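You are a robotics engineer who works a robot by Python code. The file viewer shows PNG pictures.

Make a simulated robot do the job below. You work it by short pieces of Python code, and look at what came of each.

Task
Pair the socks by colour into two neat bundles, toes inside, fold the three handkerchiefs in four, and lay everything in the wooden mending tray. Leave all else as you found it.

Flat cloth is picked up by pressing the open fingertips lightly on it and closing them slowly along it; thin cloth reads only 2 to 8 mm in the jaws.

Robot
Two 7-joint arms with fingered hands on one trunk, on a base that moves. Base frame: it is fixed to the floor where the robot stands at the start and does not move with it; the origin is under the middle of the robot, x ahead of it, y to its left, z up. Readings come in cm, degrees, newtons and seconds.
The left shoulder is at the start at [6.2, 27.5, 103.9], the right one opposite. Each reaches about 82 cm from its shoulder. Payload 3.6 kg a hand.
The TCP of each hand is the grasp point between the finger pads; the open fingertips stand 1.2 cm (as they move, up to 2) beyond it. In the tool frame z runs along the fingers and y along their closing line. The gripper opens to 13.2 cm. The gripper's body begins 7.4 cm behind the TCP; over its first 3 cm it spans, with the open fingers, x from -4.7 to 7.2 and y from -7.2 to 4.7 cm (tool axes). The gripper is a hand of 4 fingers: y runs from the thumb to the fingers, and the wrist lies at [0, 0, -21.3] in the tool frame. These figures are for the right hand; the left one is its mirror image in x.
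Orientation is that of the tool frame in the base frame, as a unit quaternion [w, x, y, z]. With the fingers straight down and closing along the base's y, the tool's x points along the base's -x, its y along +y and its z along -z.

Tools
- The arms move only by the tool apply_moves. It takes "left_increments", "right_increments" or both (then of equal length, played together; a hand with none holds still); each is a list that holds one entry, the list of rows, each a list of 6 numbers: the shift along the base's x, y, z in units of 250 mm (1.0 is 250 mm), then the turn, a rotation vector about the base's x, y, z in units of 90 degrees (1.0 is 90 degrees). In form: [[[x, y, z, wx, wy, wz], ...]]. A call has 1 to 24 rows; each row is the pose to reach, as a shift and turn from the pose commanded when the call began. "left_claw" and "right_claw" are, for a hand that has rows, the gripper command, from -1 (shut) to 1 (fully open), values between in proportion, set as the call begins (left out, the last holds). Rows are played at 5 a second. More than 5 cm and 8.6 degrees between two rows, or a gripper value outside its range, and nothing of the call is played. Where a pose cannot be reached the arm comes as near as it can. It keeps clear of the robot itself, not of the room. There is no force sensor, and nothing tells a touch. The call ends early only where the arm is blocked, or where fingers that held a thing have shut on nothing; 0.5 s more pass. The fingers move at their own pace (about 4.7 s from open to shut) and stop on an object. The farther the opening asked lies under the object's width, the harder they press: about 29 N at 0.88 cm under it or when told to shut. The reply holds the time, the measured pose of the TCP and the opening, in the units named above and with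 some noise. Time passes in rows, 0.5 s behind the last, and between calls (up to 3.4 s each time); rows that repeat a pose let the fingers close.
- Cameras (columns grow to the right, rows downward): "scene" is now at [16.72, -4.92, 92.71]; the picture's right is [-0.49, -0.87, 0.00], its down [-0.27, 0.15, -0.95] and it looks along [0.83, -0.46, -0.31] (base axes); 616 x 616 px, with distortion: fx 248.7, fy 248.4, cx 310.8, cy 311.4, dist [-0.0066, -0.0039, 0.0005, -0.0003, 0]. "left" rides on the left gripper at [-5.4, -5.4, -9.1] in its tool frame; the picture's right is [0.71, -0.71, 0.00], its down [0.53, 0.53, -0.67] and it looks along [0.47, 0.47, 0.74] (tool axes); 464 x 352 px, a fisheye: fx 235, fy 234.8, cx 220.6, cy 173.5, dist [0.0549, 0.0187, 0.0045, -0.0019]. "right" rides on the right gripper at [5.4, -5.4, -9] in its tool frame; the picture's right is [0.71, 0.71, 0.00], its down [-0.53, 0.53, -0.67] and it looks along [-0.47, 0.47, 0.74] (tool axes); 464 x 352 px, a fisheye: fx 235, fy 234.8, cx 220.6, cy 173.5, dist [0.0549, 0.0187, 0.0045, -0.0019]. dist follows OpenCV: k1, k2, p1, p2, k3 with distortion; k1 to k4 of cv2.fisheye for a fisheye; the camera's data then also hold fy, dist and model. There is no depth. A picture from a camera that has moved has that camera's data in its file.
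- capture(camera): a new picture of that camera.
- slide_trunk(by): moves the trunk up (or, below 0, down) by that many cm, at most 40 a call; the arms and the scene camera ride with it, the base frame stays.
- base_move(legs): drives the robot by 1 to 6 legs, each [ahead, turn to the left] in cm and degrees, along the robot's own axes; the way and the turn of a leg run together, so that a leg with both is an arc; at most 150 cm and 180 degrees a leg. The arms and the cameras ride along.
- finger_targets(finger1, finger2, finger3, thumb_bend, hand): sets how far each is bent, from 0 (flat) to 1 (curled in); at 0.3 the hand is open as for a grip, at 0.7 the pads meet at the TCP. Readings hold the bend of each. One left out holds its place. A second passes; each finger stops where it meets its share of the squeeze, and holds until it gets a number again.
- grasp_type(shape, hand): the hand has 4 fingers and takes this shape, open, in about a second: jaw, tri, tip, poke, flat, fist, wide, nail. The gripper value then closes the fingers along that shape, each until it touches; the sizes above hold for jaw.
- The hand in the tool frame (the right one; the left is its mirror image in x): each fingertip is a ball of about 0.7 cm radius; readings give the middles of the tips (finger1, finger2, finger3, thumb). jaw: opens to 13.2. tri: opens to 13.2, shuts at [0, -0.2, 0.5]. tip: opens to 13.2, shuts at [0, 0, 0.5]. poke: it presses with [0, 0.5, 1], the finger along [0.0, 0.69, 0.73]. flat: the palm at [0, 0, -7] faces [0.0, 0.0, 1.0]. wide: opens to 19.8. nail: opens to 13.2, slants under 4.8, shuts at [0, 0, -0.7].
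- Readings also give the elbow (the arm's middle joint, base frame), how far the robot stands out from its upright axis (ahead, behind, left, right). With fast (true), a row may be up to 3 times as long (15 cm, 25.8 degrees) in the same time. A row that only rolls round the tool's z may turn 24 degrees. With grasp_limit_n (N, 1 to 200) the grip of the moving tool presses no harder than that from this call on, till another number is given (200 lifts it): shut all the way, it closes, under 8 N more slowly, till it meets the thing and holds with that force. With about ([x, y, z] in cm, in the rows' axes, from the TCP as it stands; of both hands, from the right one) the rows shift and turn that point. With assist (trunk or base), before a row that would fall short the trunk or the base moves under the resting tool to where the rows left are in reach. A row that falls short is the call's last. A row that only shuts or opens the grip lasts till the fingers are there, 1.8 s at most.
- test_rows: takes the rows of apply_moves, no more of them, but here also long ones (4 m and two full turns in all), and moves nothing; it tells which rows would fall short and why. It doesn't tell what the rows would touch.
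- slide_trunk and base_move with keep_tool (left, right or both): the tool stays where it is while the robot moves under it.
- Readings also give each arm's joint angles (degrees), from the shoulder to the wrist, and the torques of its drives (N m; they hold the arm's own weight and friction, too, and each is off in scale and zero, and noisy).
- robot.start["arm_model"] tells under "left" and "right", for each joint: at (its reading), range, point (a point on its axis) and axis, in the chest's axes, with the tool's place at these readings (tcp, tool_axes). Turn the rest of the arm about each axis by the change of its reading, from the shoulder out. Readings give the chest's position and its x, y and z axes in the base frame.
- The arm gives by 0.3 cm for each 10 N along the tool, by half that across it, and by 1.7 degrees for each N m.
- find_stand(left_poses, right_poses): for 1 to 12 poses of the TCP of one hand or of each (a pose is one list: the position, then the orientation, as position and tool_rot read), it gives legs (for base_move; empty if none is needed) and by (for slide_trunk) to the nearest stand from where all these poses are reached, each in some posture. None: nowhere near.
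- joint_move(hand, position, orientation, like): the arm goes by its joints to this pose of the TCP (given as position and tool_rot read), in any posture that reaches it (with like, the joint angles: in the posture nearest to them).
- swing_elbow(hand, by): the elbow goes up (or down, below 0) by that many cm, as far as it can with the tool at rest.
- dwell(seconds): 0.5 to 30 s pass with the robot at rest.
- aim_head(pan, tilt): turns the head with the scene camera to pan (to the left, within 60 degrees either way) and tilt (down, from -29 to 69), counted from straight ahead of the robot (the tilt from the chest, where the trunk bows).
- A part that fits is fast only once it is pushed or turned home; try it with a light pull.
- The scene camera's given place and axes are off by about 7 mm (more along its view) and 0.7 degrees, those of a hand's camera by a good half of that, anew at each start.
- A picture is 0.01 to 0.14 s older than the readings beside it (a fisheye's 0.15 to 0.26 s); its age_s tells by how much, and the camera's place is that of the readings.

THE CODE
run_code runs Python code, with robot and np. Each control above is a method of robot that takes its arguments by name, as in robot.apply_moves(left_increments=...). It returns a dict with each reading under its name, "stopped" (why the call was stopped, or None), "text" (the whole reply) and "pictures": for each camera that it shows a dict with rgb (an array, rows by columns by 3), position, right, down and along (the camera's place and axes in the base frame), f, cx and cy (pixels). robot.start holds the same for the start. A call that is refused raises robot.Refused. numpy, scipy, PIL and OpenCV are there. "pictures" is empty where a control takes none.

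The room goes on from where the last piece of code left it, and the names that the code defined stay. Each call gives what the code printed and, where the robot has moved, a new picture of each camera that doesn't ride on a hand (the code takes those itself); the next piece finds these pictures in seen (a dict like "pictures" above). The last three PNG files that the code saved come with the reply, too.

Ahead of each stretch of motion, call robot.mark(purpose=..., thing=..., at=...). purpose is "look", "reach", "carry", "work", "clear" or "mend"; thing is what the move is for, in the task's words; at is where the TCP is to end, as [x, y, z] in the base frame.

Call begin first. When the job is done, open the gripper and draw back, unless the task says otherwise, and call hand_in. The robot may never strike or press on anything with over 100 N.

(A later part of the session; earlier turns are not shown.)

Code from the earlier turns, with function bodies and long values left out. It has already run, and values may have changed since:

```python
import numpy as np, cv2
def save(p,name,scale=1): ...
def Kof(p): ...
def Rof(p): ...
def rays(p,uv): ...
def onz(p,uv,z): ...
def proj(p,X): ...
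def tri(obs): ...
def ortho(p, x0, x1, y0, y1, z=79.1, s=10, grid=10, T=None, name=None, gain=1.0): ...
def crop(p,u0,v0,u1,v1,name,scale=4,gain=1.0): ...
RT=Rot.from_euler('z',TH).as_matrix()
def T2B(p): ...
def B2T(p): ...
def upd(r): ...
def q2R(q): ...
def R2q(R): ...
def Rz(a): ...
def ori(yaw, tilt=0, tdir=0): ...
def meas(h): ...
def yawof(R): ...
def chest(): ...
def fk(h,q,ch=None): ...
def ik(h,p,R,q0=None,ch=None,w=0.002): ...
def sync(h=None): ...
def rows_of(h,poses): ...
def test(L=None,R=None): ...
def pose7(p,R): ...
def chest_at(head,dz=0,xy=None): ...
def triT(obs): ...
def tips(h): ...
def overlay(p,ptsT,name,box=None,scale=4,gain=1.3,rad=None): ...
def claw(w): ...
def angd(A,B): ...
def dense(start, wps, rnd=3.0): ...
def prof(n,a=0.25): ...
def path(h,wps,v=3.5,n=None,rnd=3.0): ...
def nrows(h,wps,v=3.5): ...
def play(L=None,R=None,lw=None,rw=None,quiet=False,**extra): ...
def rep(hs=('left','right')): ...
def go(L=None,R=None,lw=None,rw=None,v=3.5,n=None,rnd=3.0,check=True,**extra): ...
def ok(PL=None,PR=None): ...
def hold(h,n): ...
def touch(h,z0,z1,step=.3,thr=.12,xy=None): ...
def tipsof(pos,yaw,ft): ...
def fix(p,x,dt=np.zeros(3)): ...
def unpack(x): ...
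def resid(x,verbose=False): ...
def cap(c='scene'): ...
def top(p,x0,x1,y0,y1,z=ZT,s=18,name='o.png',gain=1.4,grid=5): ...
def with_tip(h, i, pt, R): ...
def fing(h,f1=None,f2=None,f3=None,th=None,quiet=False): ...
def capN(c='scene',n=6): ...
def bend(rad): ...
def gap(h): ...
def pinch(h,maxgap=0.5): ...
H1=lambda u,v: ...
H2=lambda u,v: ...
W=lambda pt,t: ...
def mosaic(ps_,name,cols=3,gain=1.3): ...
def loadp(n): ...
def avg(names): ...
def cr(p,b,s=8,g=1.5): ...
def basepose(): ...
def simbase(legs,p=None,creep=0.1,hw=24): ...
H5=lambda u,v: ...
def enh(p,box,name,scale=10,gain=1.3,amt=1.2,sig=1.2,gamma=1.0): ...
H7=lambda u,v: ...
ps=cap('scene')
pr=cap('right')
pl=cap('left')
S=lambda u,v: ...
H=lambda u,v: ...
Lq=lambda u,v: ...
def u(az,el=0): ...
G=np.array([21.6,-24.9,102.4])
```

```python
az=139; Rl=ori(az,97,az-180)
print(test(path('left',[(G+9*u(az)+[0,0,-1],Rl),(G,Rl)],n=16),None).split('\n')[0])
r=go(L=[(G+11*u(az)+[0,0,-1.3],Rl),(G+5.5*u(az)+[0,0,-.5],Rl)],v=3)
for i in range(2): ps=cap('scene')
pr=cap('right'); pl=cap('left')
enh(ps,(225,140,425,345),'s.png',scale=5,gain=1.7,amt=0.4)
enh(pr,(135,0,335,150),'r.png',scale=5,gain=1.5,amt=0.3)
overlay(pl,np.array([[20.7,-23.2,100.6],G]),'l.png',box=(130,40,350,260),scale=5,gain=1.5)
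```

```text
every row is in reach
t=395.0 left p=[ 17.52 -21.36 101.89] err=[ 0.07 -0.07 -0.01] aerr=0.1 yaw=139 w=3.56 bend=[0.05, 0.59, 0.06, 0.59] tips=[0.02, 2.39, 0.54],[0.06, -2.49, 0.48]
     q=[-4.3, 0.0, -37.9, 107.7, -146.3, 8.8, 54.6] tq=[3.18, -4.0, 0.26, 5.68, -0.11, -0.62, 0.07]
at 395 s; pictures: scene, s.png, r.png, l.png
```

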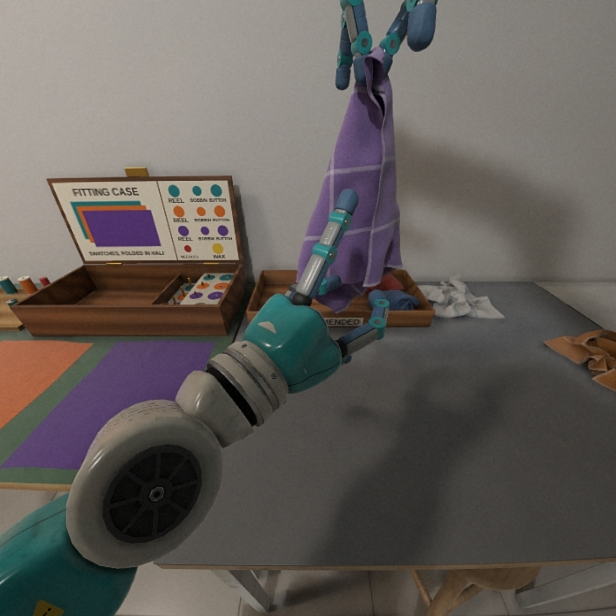

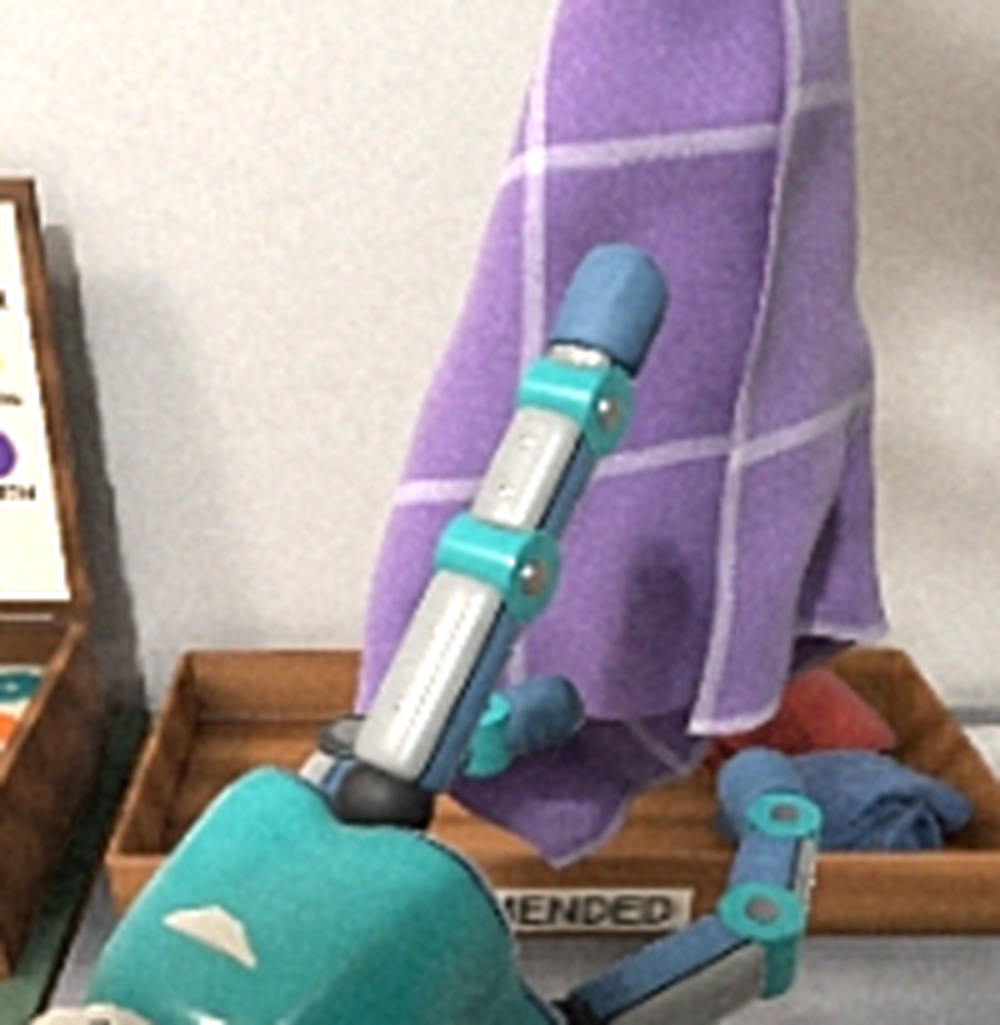

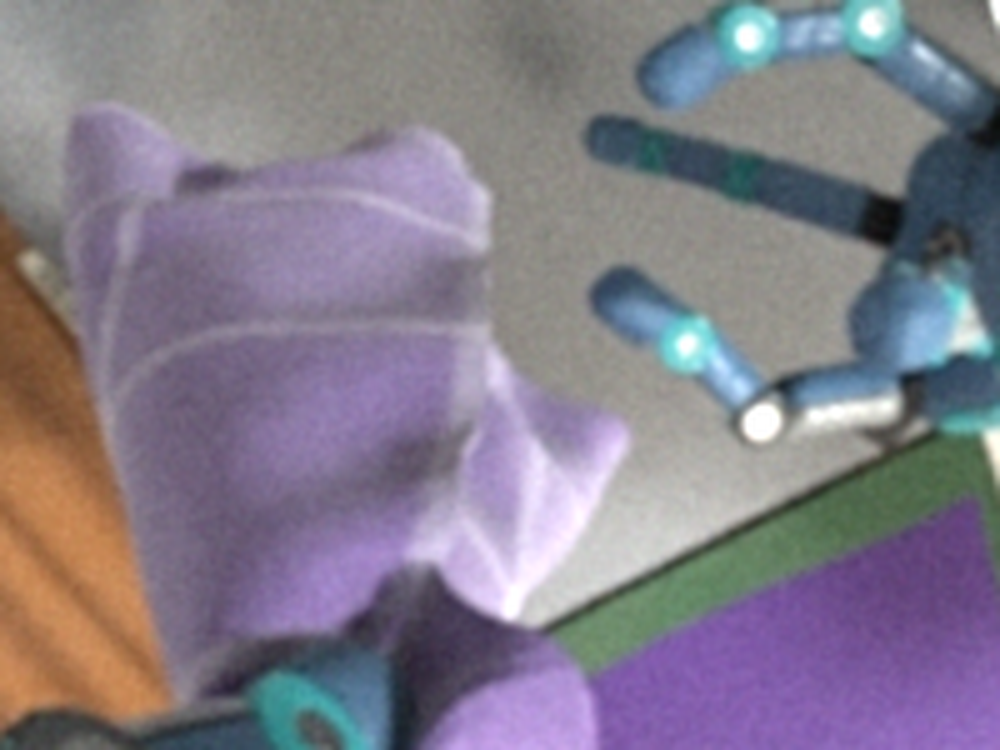

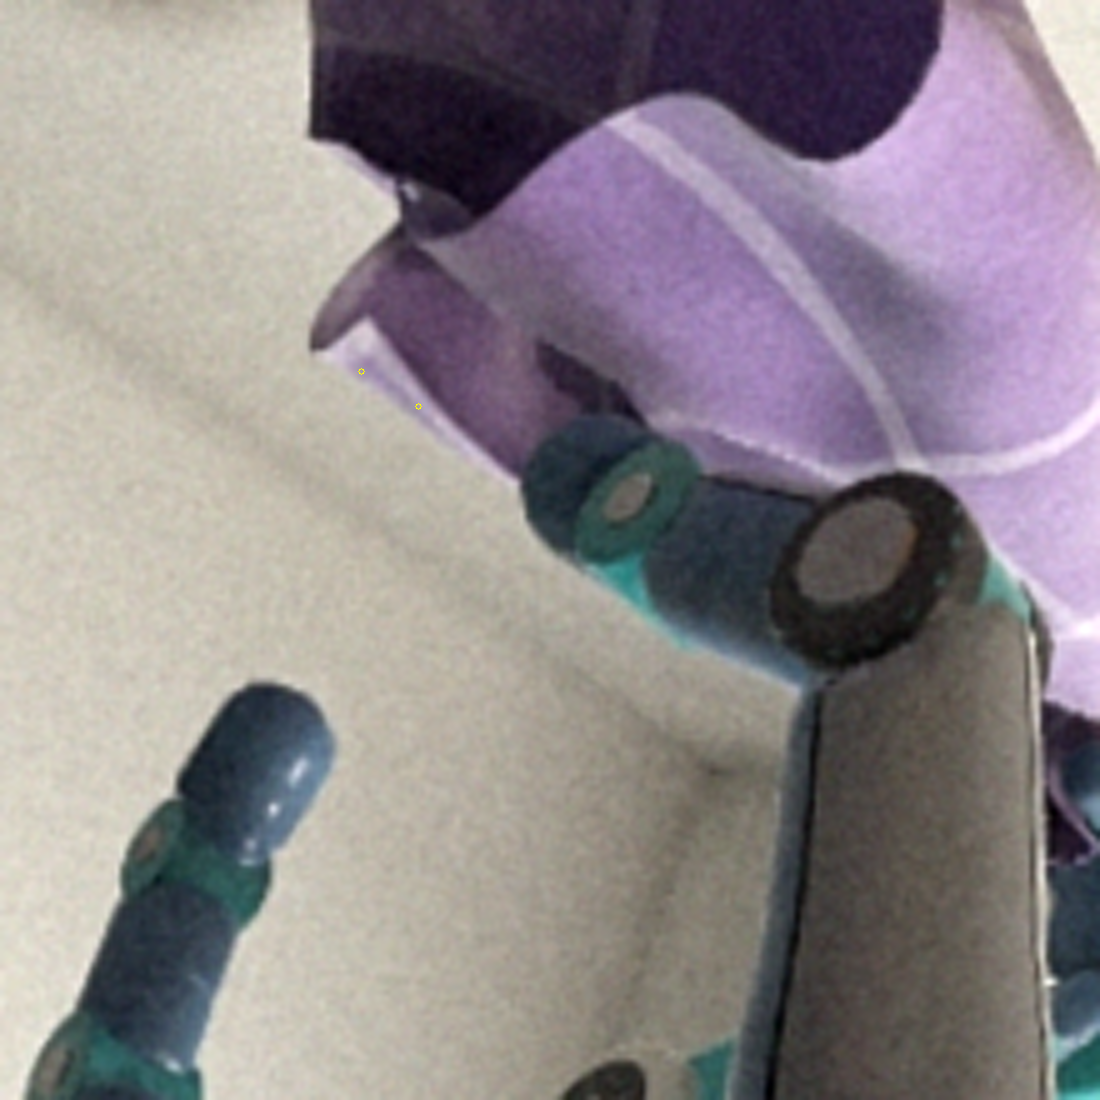

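```python
G2=G+np.array([0.05,0.1,0.0])
r=go(L=[(G2,Rl)],v=1.8)
pl=cap('left'); enh(pl,(130,60,350,280),'r0.png',scale=4,gain=1.5,amt=0.3)
r=play(L=hold('left',8),lw=0,grasp_limit_n=8)
pl=cap('left'); enh(pl,(130,60,350,280),'l.png',scale=4,gain=1.5,amt=0.3)
ps=cap('scene'); enh(ps,(265,140,445,345),'s.png',scale=5,gain=1.7,amt=0.4)
```

```text
t=396.1 left p=[ 21.73 -24.8  102.37] err=[ 0.08 -0.   -0.03] aerr=0.1 yaw=139 w=3.56 bend=[0.05, 0.59, 0.06, 0.59] tips=[0.02, 2.39, 0.54],[0.06, -2.49, 0.48]
     q=[2.5, -7.4, -34.4, 97.8, -139.7, 9.5, 45.9] tq=[3.73, -5.56, 0.07, 6.2, -0.12, -0.53, 0.12]
t=400.7 left p=[ 21.69 -24.76 102.39] err=[ 0.04  0.04 -0.01] aerr=0.1 yaw=139 w=0.0 bend=[0.27, 0.66, 0.26, 0.7] tips=[0.0, 0.61, 0.99],[0.05, -0.38, 0.7]
     q=[2.4, -7.5, -34.4, 97.9, -139.8, 9.6, 45.9] tq=[4.54, -4.86, -0.19, 6.12, 0.0, -0.64, -0.02]
at 401 s; pictures: scene, r0.png, l.png, s.png
```

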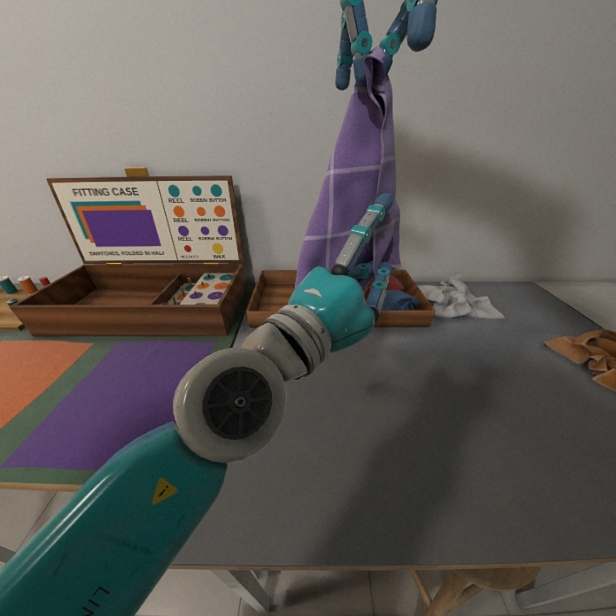

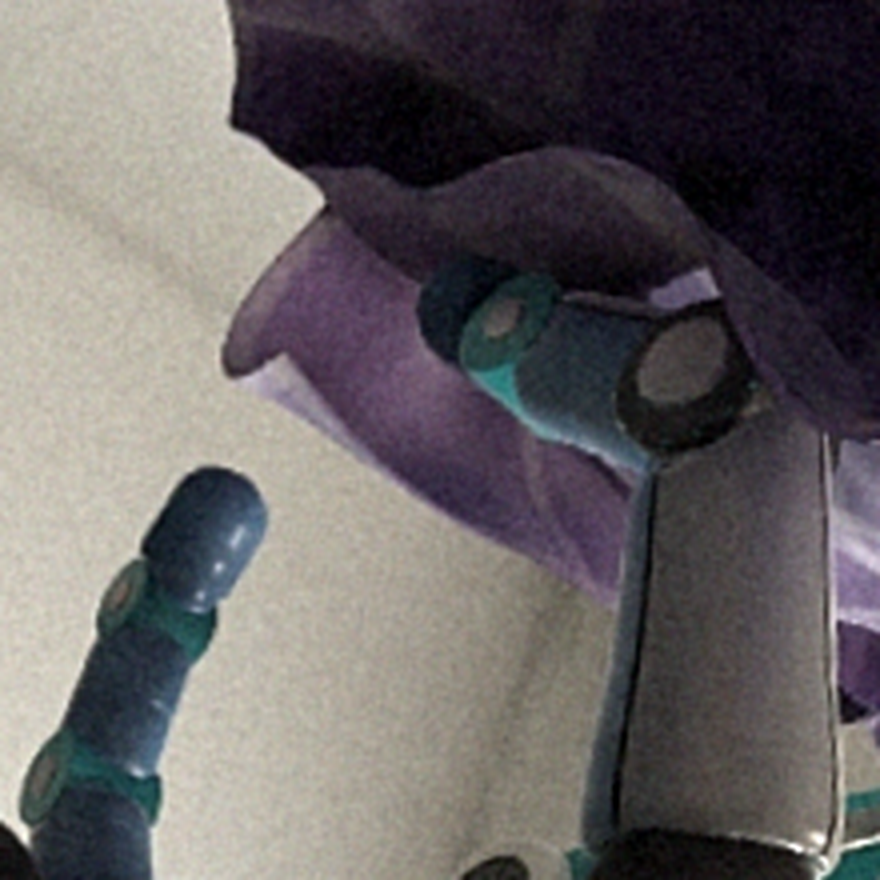

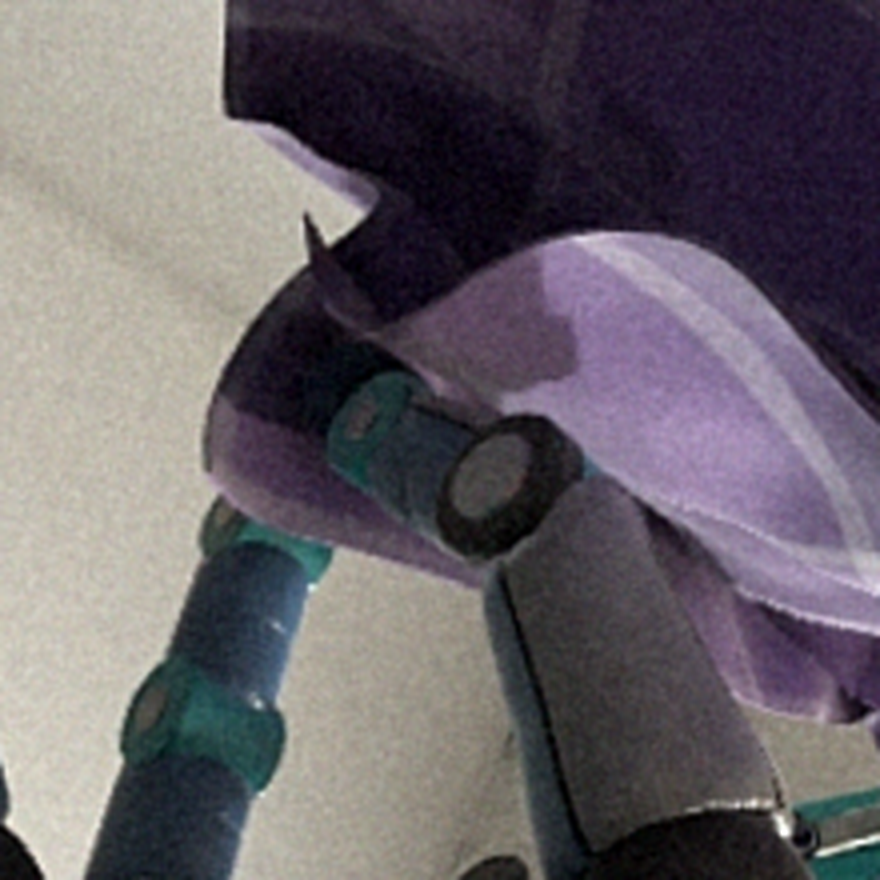

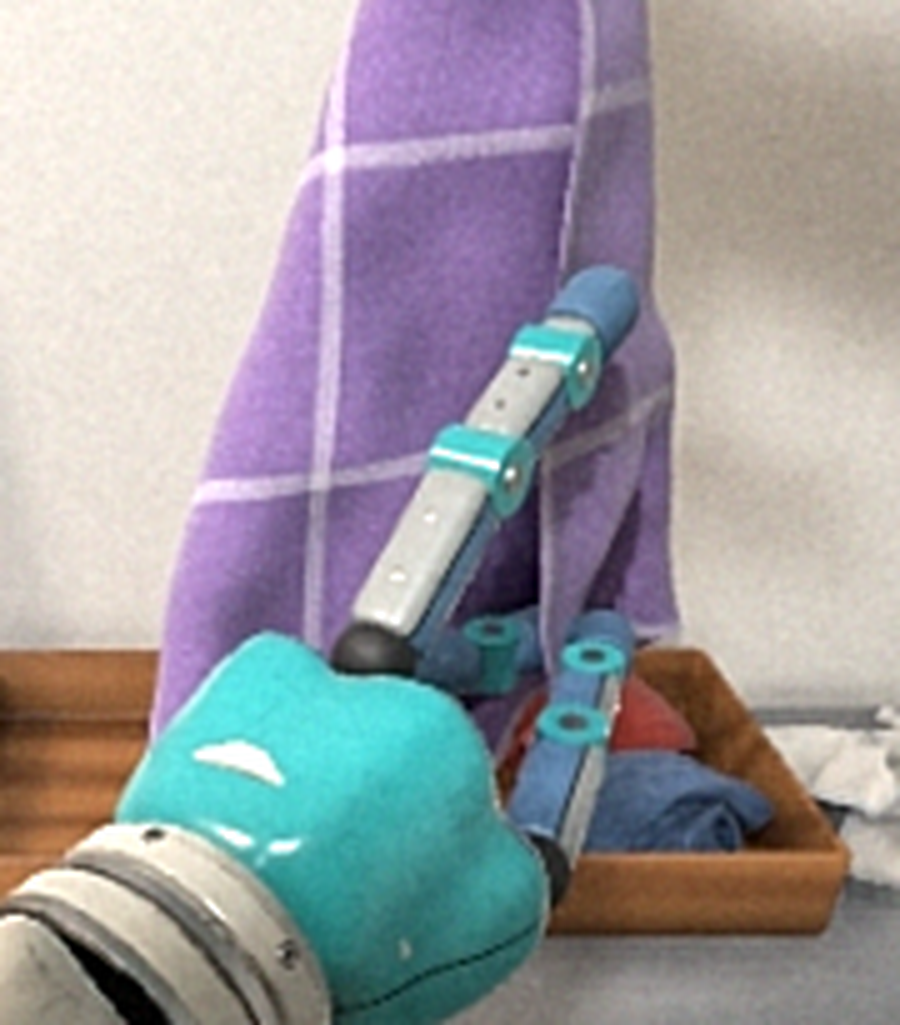

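```python
robot.mark(purpose='work',thing='lilac handkerchief',at=list(T2B([24,-7,109])))
wl=[([17,-20,103],ori(137,68,-43)),([18,-12,105],ori(118,32,-62)),([24,-7.2,109],ori(90,5,-90))]
wr=[([24.5,-24,117],ori(4)),([24,-27.6,107.5],ori(-6))]
r=go(L=wl,R=wr,n=20)
for i in range(2): ps=cap('scene')
pr=cap('right'); pl=cap('left')
crop(ps,110,80,510,520,'s.png',scale=3,gain=1.6)
enh(pr,(0,0,464,352),'r.png',scale=2,gain=1.5,amt=0.3)
enh(pl,(0,0,464,352),'l.png',scale=2,gain=1.4,amt=0.3)
```

```text
NOT PLAYED: ["left hand would fall short: row 5, 6, 7, 8, 9, 10, 11 (row 5: the arm would meet the robot's body; short by 1.7 cm and 7.0 degrees; another posture of the arm reaches the last pose; with assist the robot looks for a place from which the rows are in reach)"]
at 401 s; pictures: scene, s.png, r.png, l.png
```

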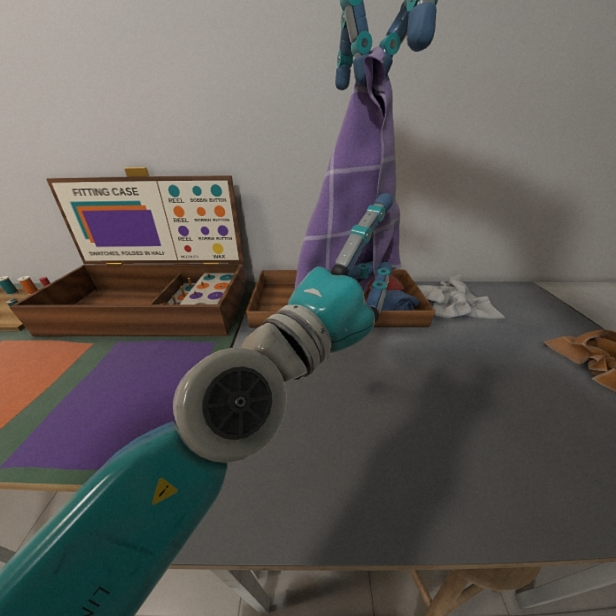

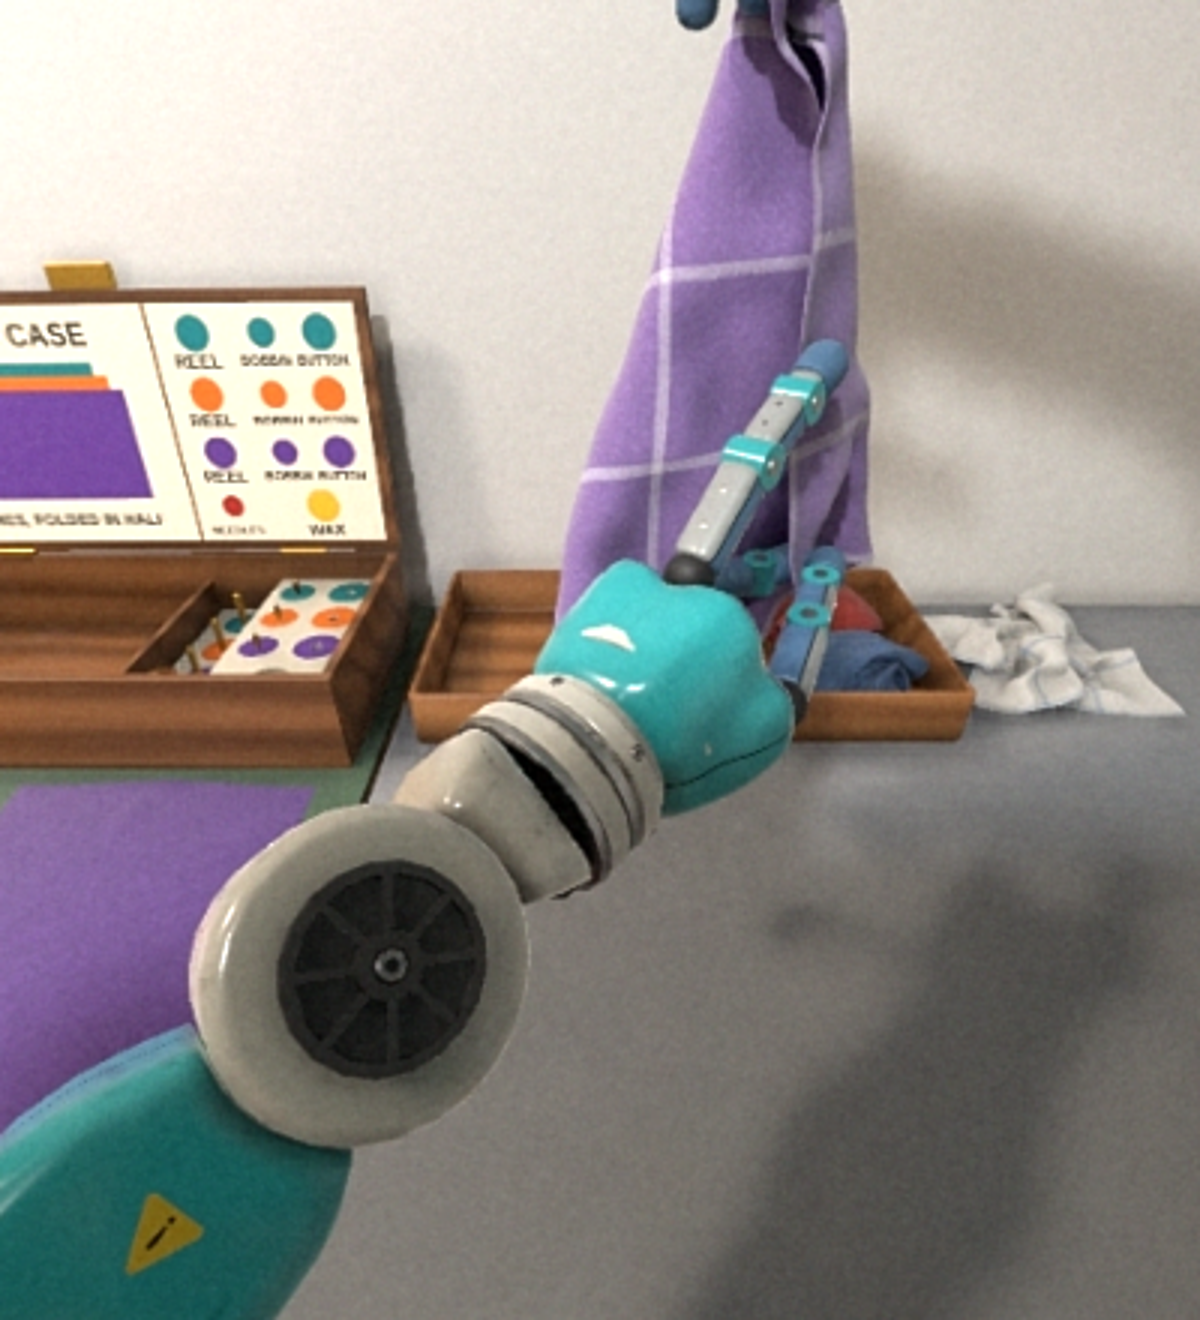

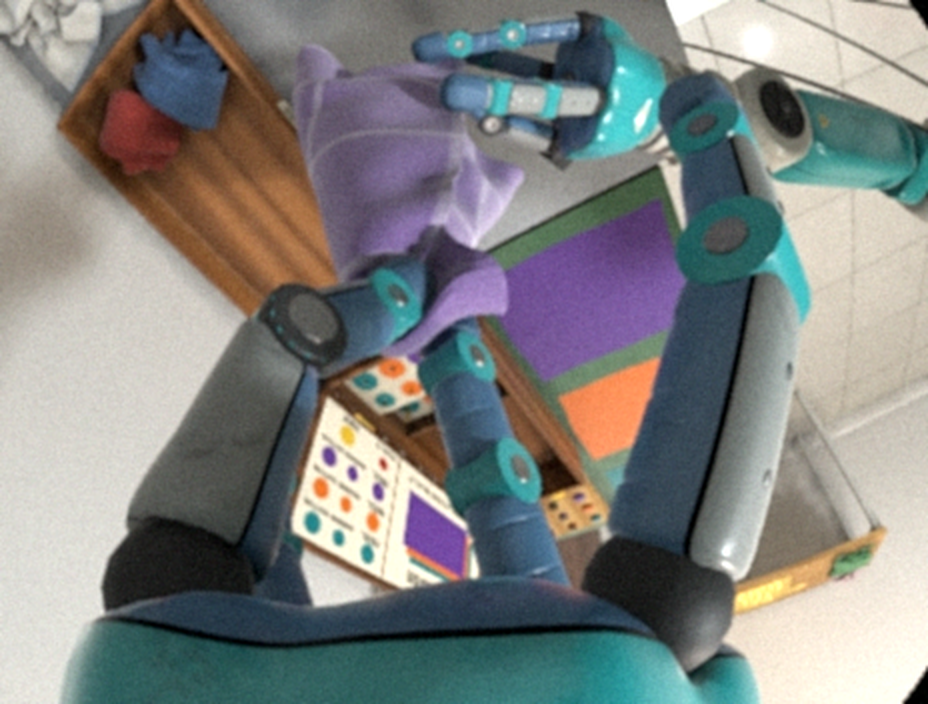

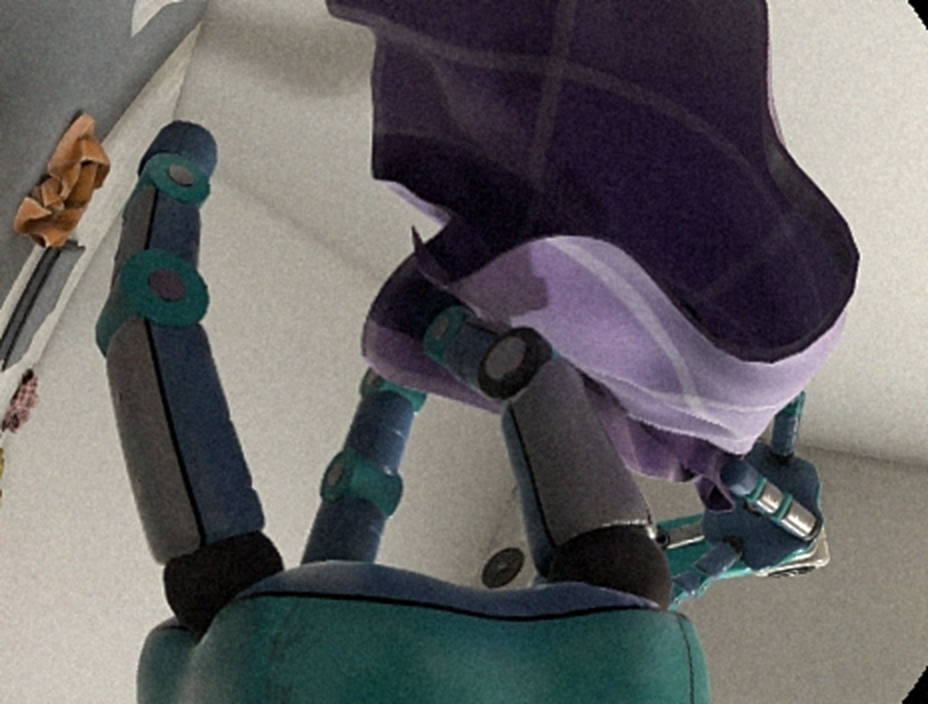

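```python
wl=[([21,-17.5,103],ori(127,88,-53)),([22,-11,105],ori(110,48,-70)),([24,-7.2,109],ori(90,8,-90))]
wr=[([28,-24,118],ori(6)),([28,-26.5,112],ori(0)),([24,-27.6,107.5],ori(-6))]
PL=path('left',wl,n=22); PR=path('right',wr,n=22)
print(test(PL,PR).split('\n')[0]); print([round(np.linalg.norm(a[0]-b[0]),1) for a,b in zip(PL,PR)])
if ok(PL,PR):
    r=play(PL,PR)
    for i in range(2): ps=cap('scene')
    pr=cap('right'); pl=cap('left')
    crop(ps,110,80,510,520,'s.png',scale=3,gain=1.6)
    enh(pr,(0,0,464,352),'r.png',scale=2,gain=1.5,amt=0.3)
    enh(pl,(0,0,464,352),'l.png',scale=2,gain=1.4,amt=0.3)
```

```text
every row is in reach
[np.float64(18.6), np.float64(18.3), np.float64(18.0), np.float64(17.9), np.float64(18.0), np.float64(17.9), np.float64(17.7), np.float64(17.6), np.float64(17.6), np.float64(17.6), np.float64(17.8), np.float64(18.0), np.float64(18.1), np.float64(18.1), np.float64(18.2), np.float64(18.4), np.float64(18.7), np.float64(19.1), np.float64(19.5), np.float64(19.9), np.float64(20.2), np.float64(20.5)]
t=405.8 left p=[ 24.1   -7.21 108.99] err=[ 0.1  -0.01 -0.01] aerr=0.2 yaw=90 w=0.0 bend=[0.28, 0.66, 0.26, 0.7] tips=[0.0, 0.61, 0.99],[-0.08, -0.27, 0.67]
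     q=[71.1, 33.7, -49.4, 91.5, -99.4, 100.8, 66.3] tq=[13.24, 4.69, 6.01, 1.64, -0.29, 0.14, 0.07]
t=405.8 right p=[ 24.14 -27.61 107.39] err=[ 0.14 -0.01 -0.11] aerr=0.2 yaw=-6 w=0.0 bend=[0.28, 0.67, 0.27, 0.7] tips=[-0.04, 0.51, 0.93],[0.05, -0.69, 0.76]
     q=[103.8, 39.2, -99.7, 89.8, -70.1, 70.0, 161.0] tq=[11.33, 4.93, 4.18, -1.68, -0.09, 0.7, 0.03]
at 407 s; pictures: scene, s.png, r.png, l.png
```

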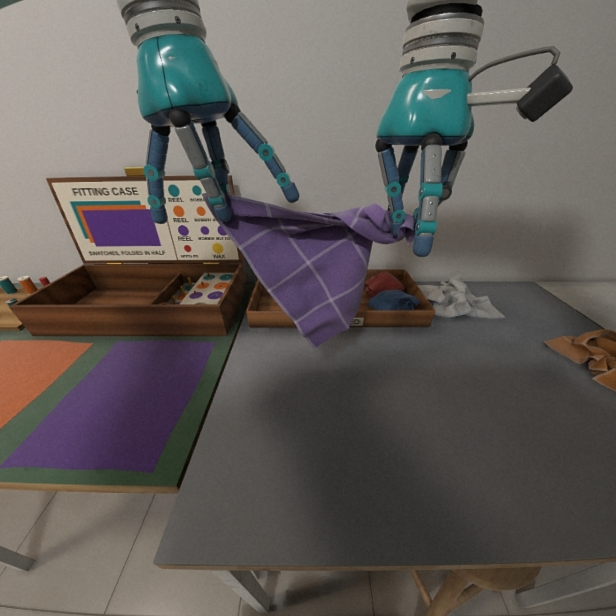

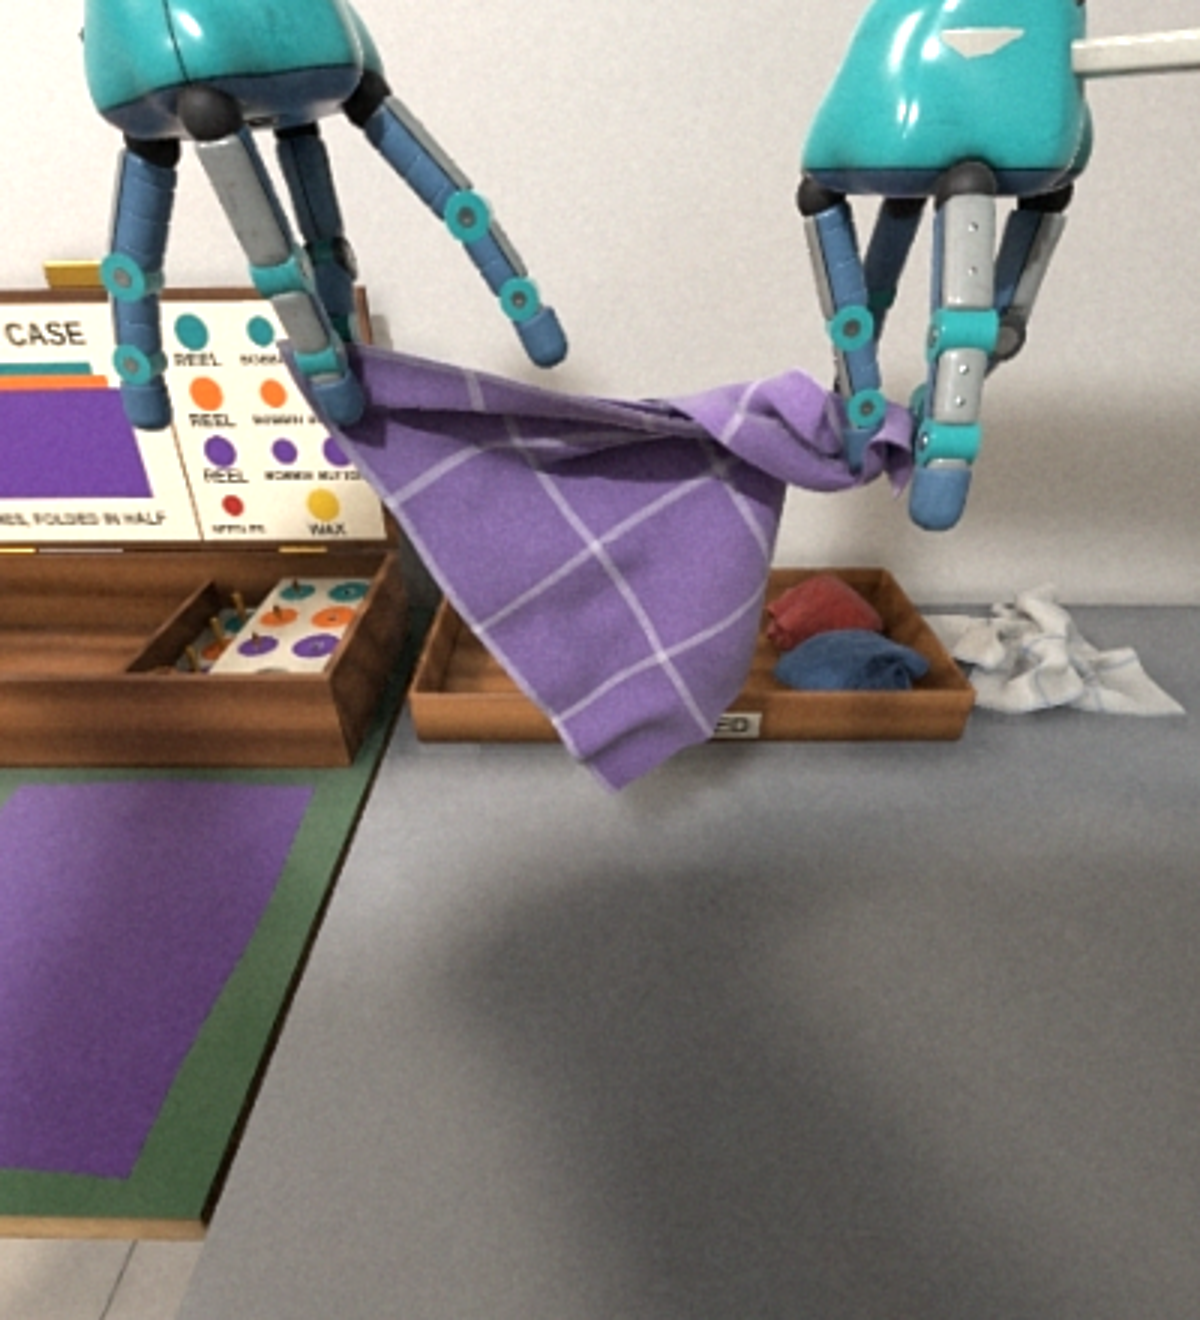

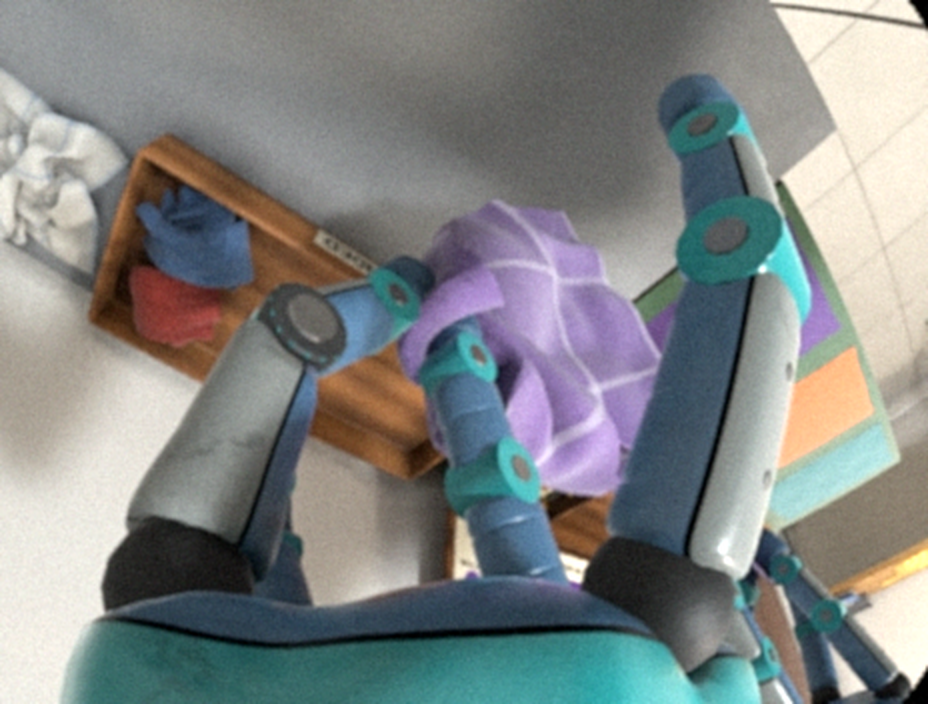

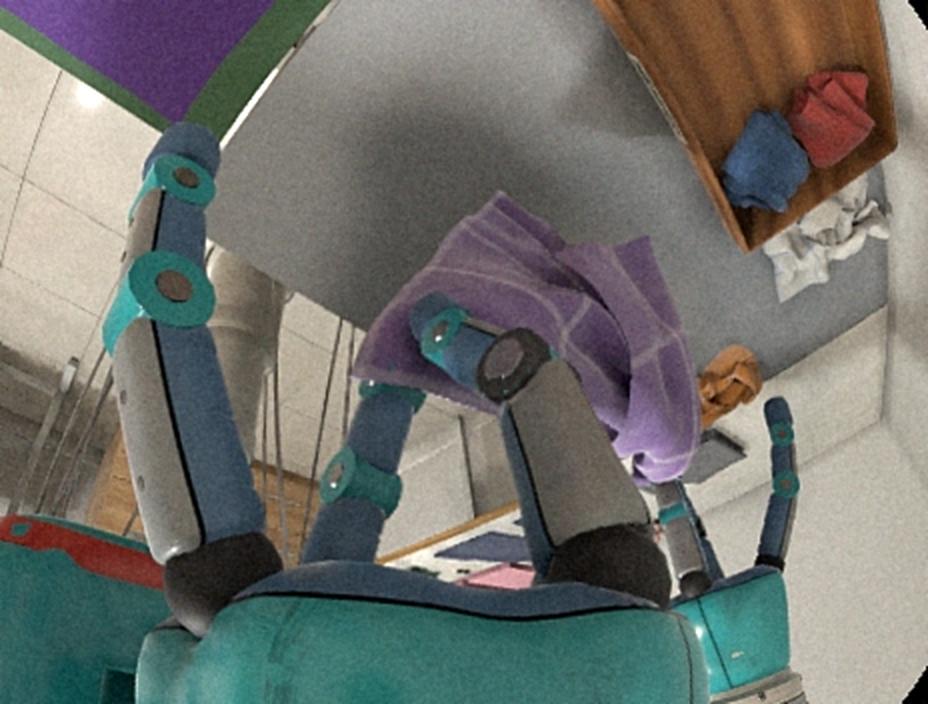

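```python
robot.mark(purpose='mend',thing='lilac handkerchief',at=list(T2B([24,-13,119])))
r=play(R=hold('right',5),rw=3.8)
r=go(L=[([24,-8,110],ori(90,8,-90)),([25,-13,119],ori(90,0,0))],R=[([24,-30,110],ori(-4)),([22,-40,111],ori(35,10,90))],n=14)
for i in range(2): ps=cap('scene')
pr=cap('right'); pl=cap('left')
crop(ps,110,0,510,440,'s.png',scale=3,gain=1.6)
enh(pr,(0,0,464,352),'r.png',scale=2,gain=1.5,amt=0.3)
enh(pl,(0,0,464,352),'l.png',scale=2,gain=1.4,amt=0.3)
```

```text
t=409.2 right p=[ 24.15 -27.64 107.4 ] err=[ 0.15 -0.04 -0.1 ] aerr=0.3 yaw=-6 w=3.96 bend=[0.05, 0.58, 0.05, 0.58] tips=[-0.04, 2.63, 0.48],[-0.02, -2.59, 0.49]
     q=[103.8, 39.3, -99.7, 89.8, -70.1, 70.1, 161.0] tq=[11.67, 3.67, 4.97, -1.34, 0.08, 0.02, 0.01]
t=412.9 left p=[ 25.1  -12.98 118.94] err=[ 0.1   0.02 -0.06] aerr=0.2 yaw=90 w=0.0 bend=[0.28, 0.66, 0.26, 0.7] tips=[0.0, 0.61, 0.99],[-0.08, -0.27, 0.67]
     q=[97.9, 27.8, -65.9, 73.5, -82.3, 100.7, 67.1] tq=[14.64, 5.15, 5.82, 0.26, -0.07, -0.26, 0.04]
t=412.9 right p=[ 22.06 -40.06 110.9 ] err=[ 0.06 -0.06 -0.1 ] aerr=0.3 yaw=35 w=3.96 bend=[0.05, 0.58, 0.05, 0.58] tips=[-0.04, 2.63, 0.48],[-0.02, -2.59, 0.49]
     q=[97.7, 67.2, -93.5, 104.5, -68.3, 68.8, 106.7] tq=[10.32, 2.92, 5.24, -1.22, 0.13, -0.05, 0.08]
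at 413 s; pictures: scene, s.png, r.png, l.png
```

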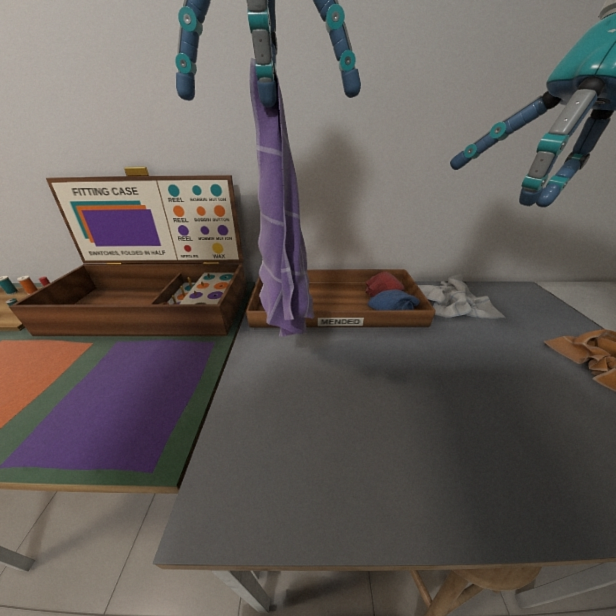

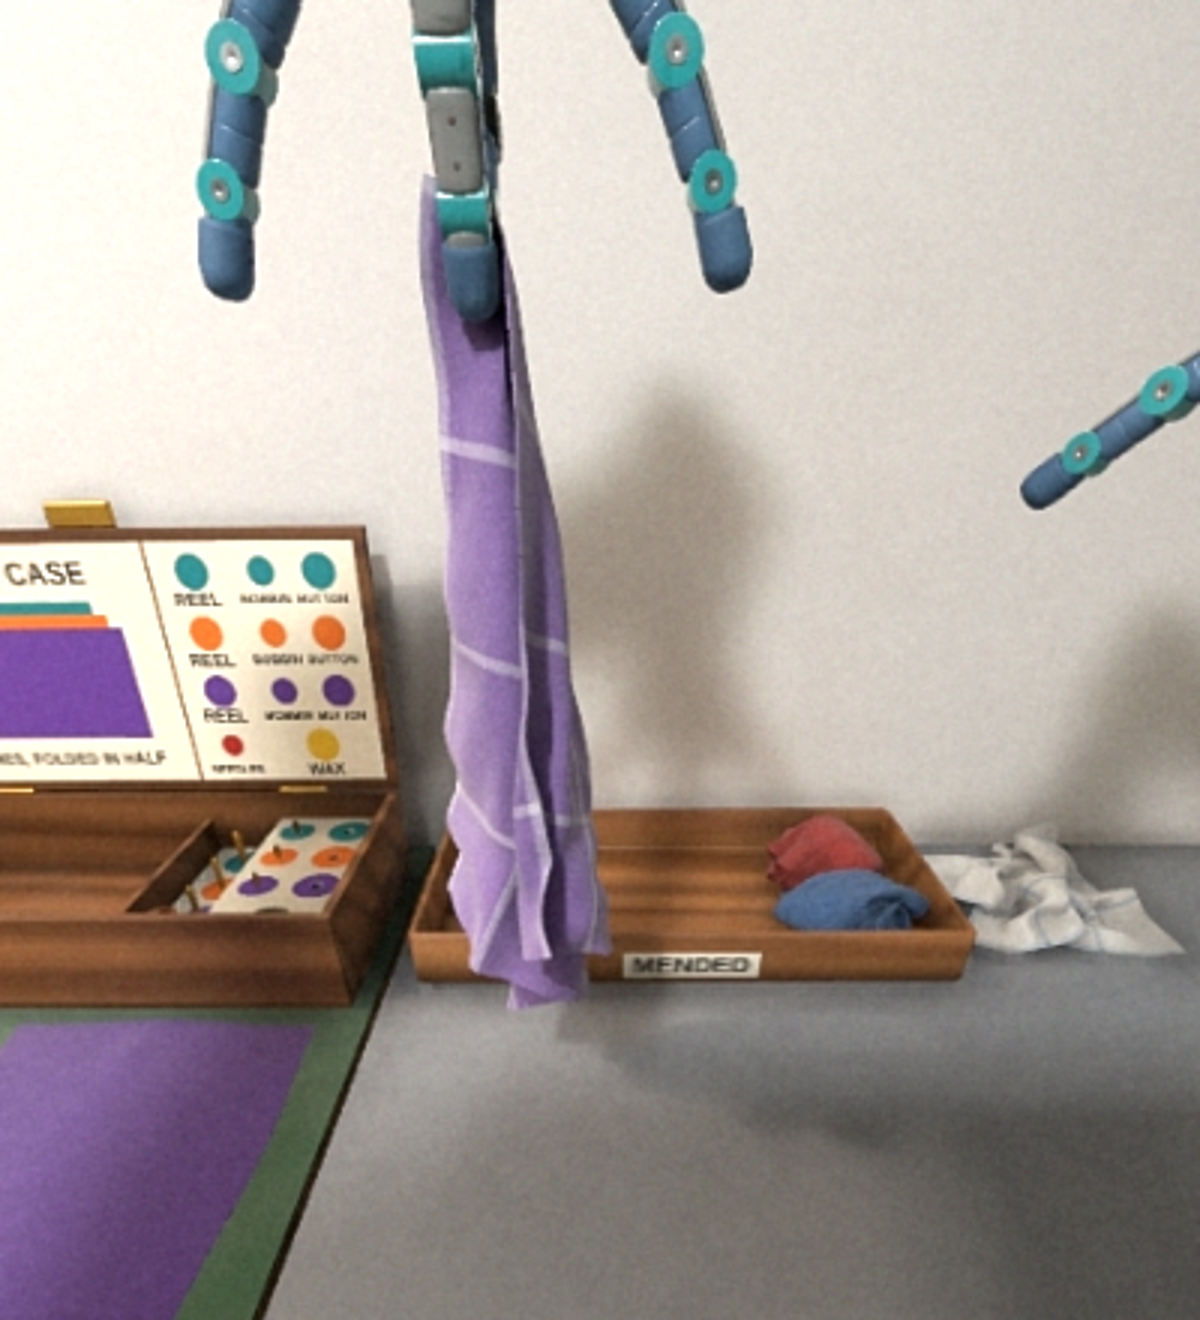

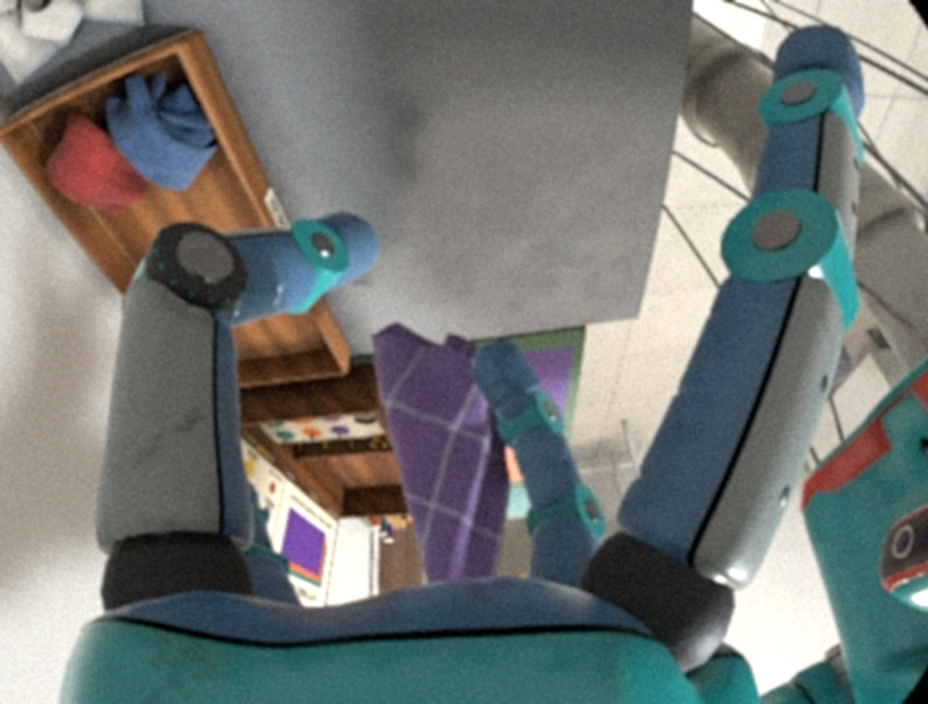

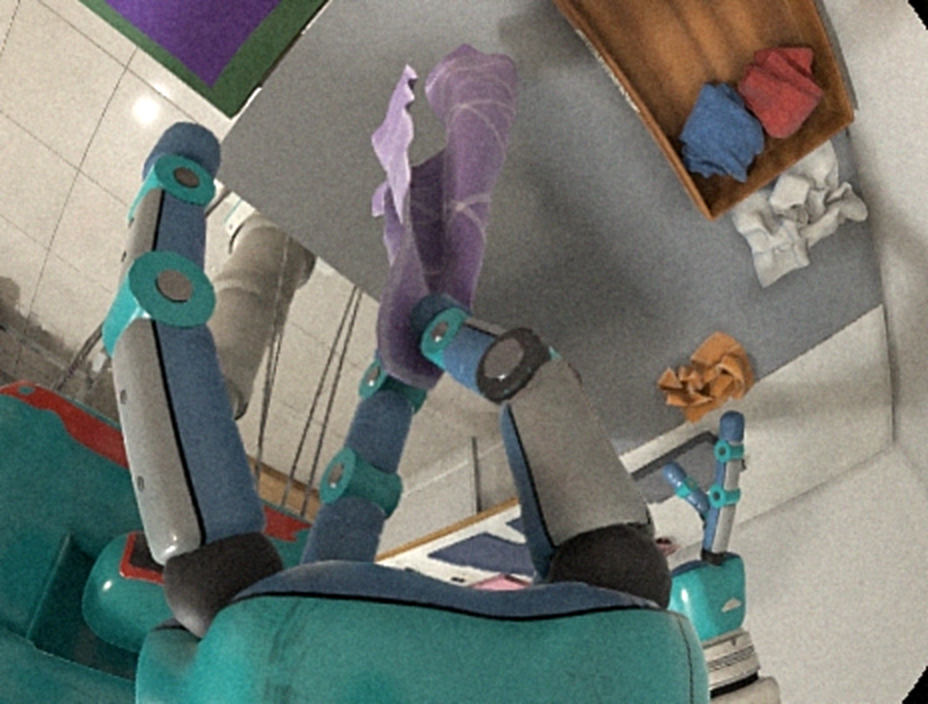

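```python
robot.mark(purpose='reach',thing='lilac handkerchief',at=list(T2B([24,-17,98])))
wl=[([28,-13,120],ori(140))]
wr=[([18,-36,104],ori(46,55,60)),([16,-28,98],ori(50,92,50))]
r=go(L=wl,R=wr,n=18)
for i in range(2): ps=cap('scene')
r=upd(robot.dwell(seconds=0.5)) if False else None
pr=cap('right'); pl=cap('left')
enh(ps,(220,60,420,380),'s.png',scale=4,gain=1.7,amt=0.3)
enh(pr,(0,0,464,352),'r.png',scale=2,gain=1.5,amt=0.3)
enh(pl,(130,0,330,210),'l.png',scale=5,gain=1.4,amt=0.3)
```

```text
t=417.1 left p=[ 28.09 -13.02 119.96] err=[ 0.09 -0.02 -0.04] aerr=0.1 yaw=140 w=0.0 bend=[0.28, 0.66, 0.26, 0.7] tips=[0.0, 0.61, 0.99],[0.0, -0.26, 0.6]
     q=[101.0, 24.8, -68.5, 62.1, -81.3, 100.5, 109.4] tq=[14.61, 5.74, 5.0, 0.78, -0.03, -0.24, 0.03]
t=417.1 right p=[ 16.09 -28.04  97.93] err=[ 0.09 -0.04 -0.07] aerr=0.3 yaw=50 w=3.96 bend=[0.05, 0.58, 0.05, 0.58] tips=[-0.04, 2.63, 0.48],[-0.02, -2.59, 0.49]
     q=[3.1, 42.1, -43.1, 114.3, -158.5, -6.8, 100.2] tq=[4.21, 3.73, 3.25, 4.21, 0.0, -0.78, -0.02]
at 418 s; pictures: scene, s.png, r.png, l.png
```

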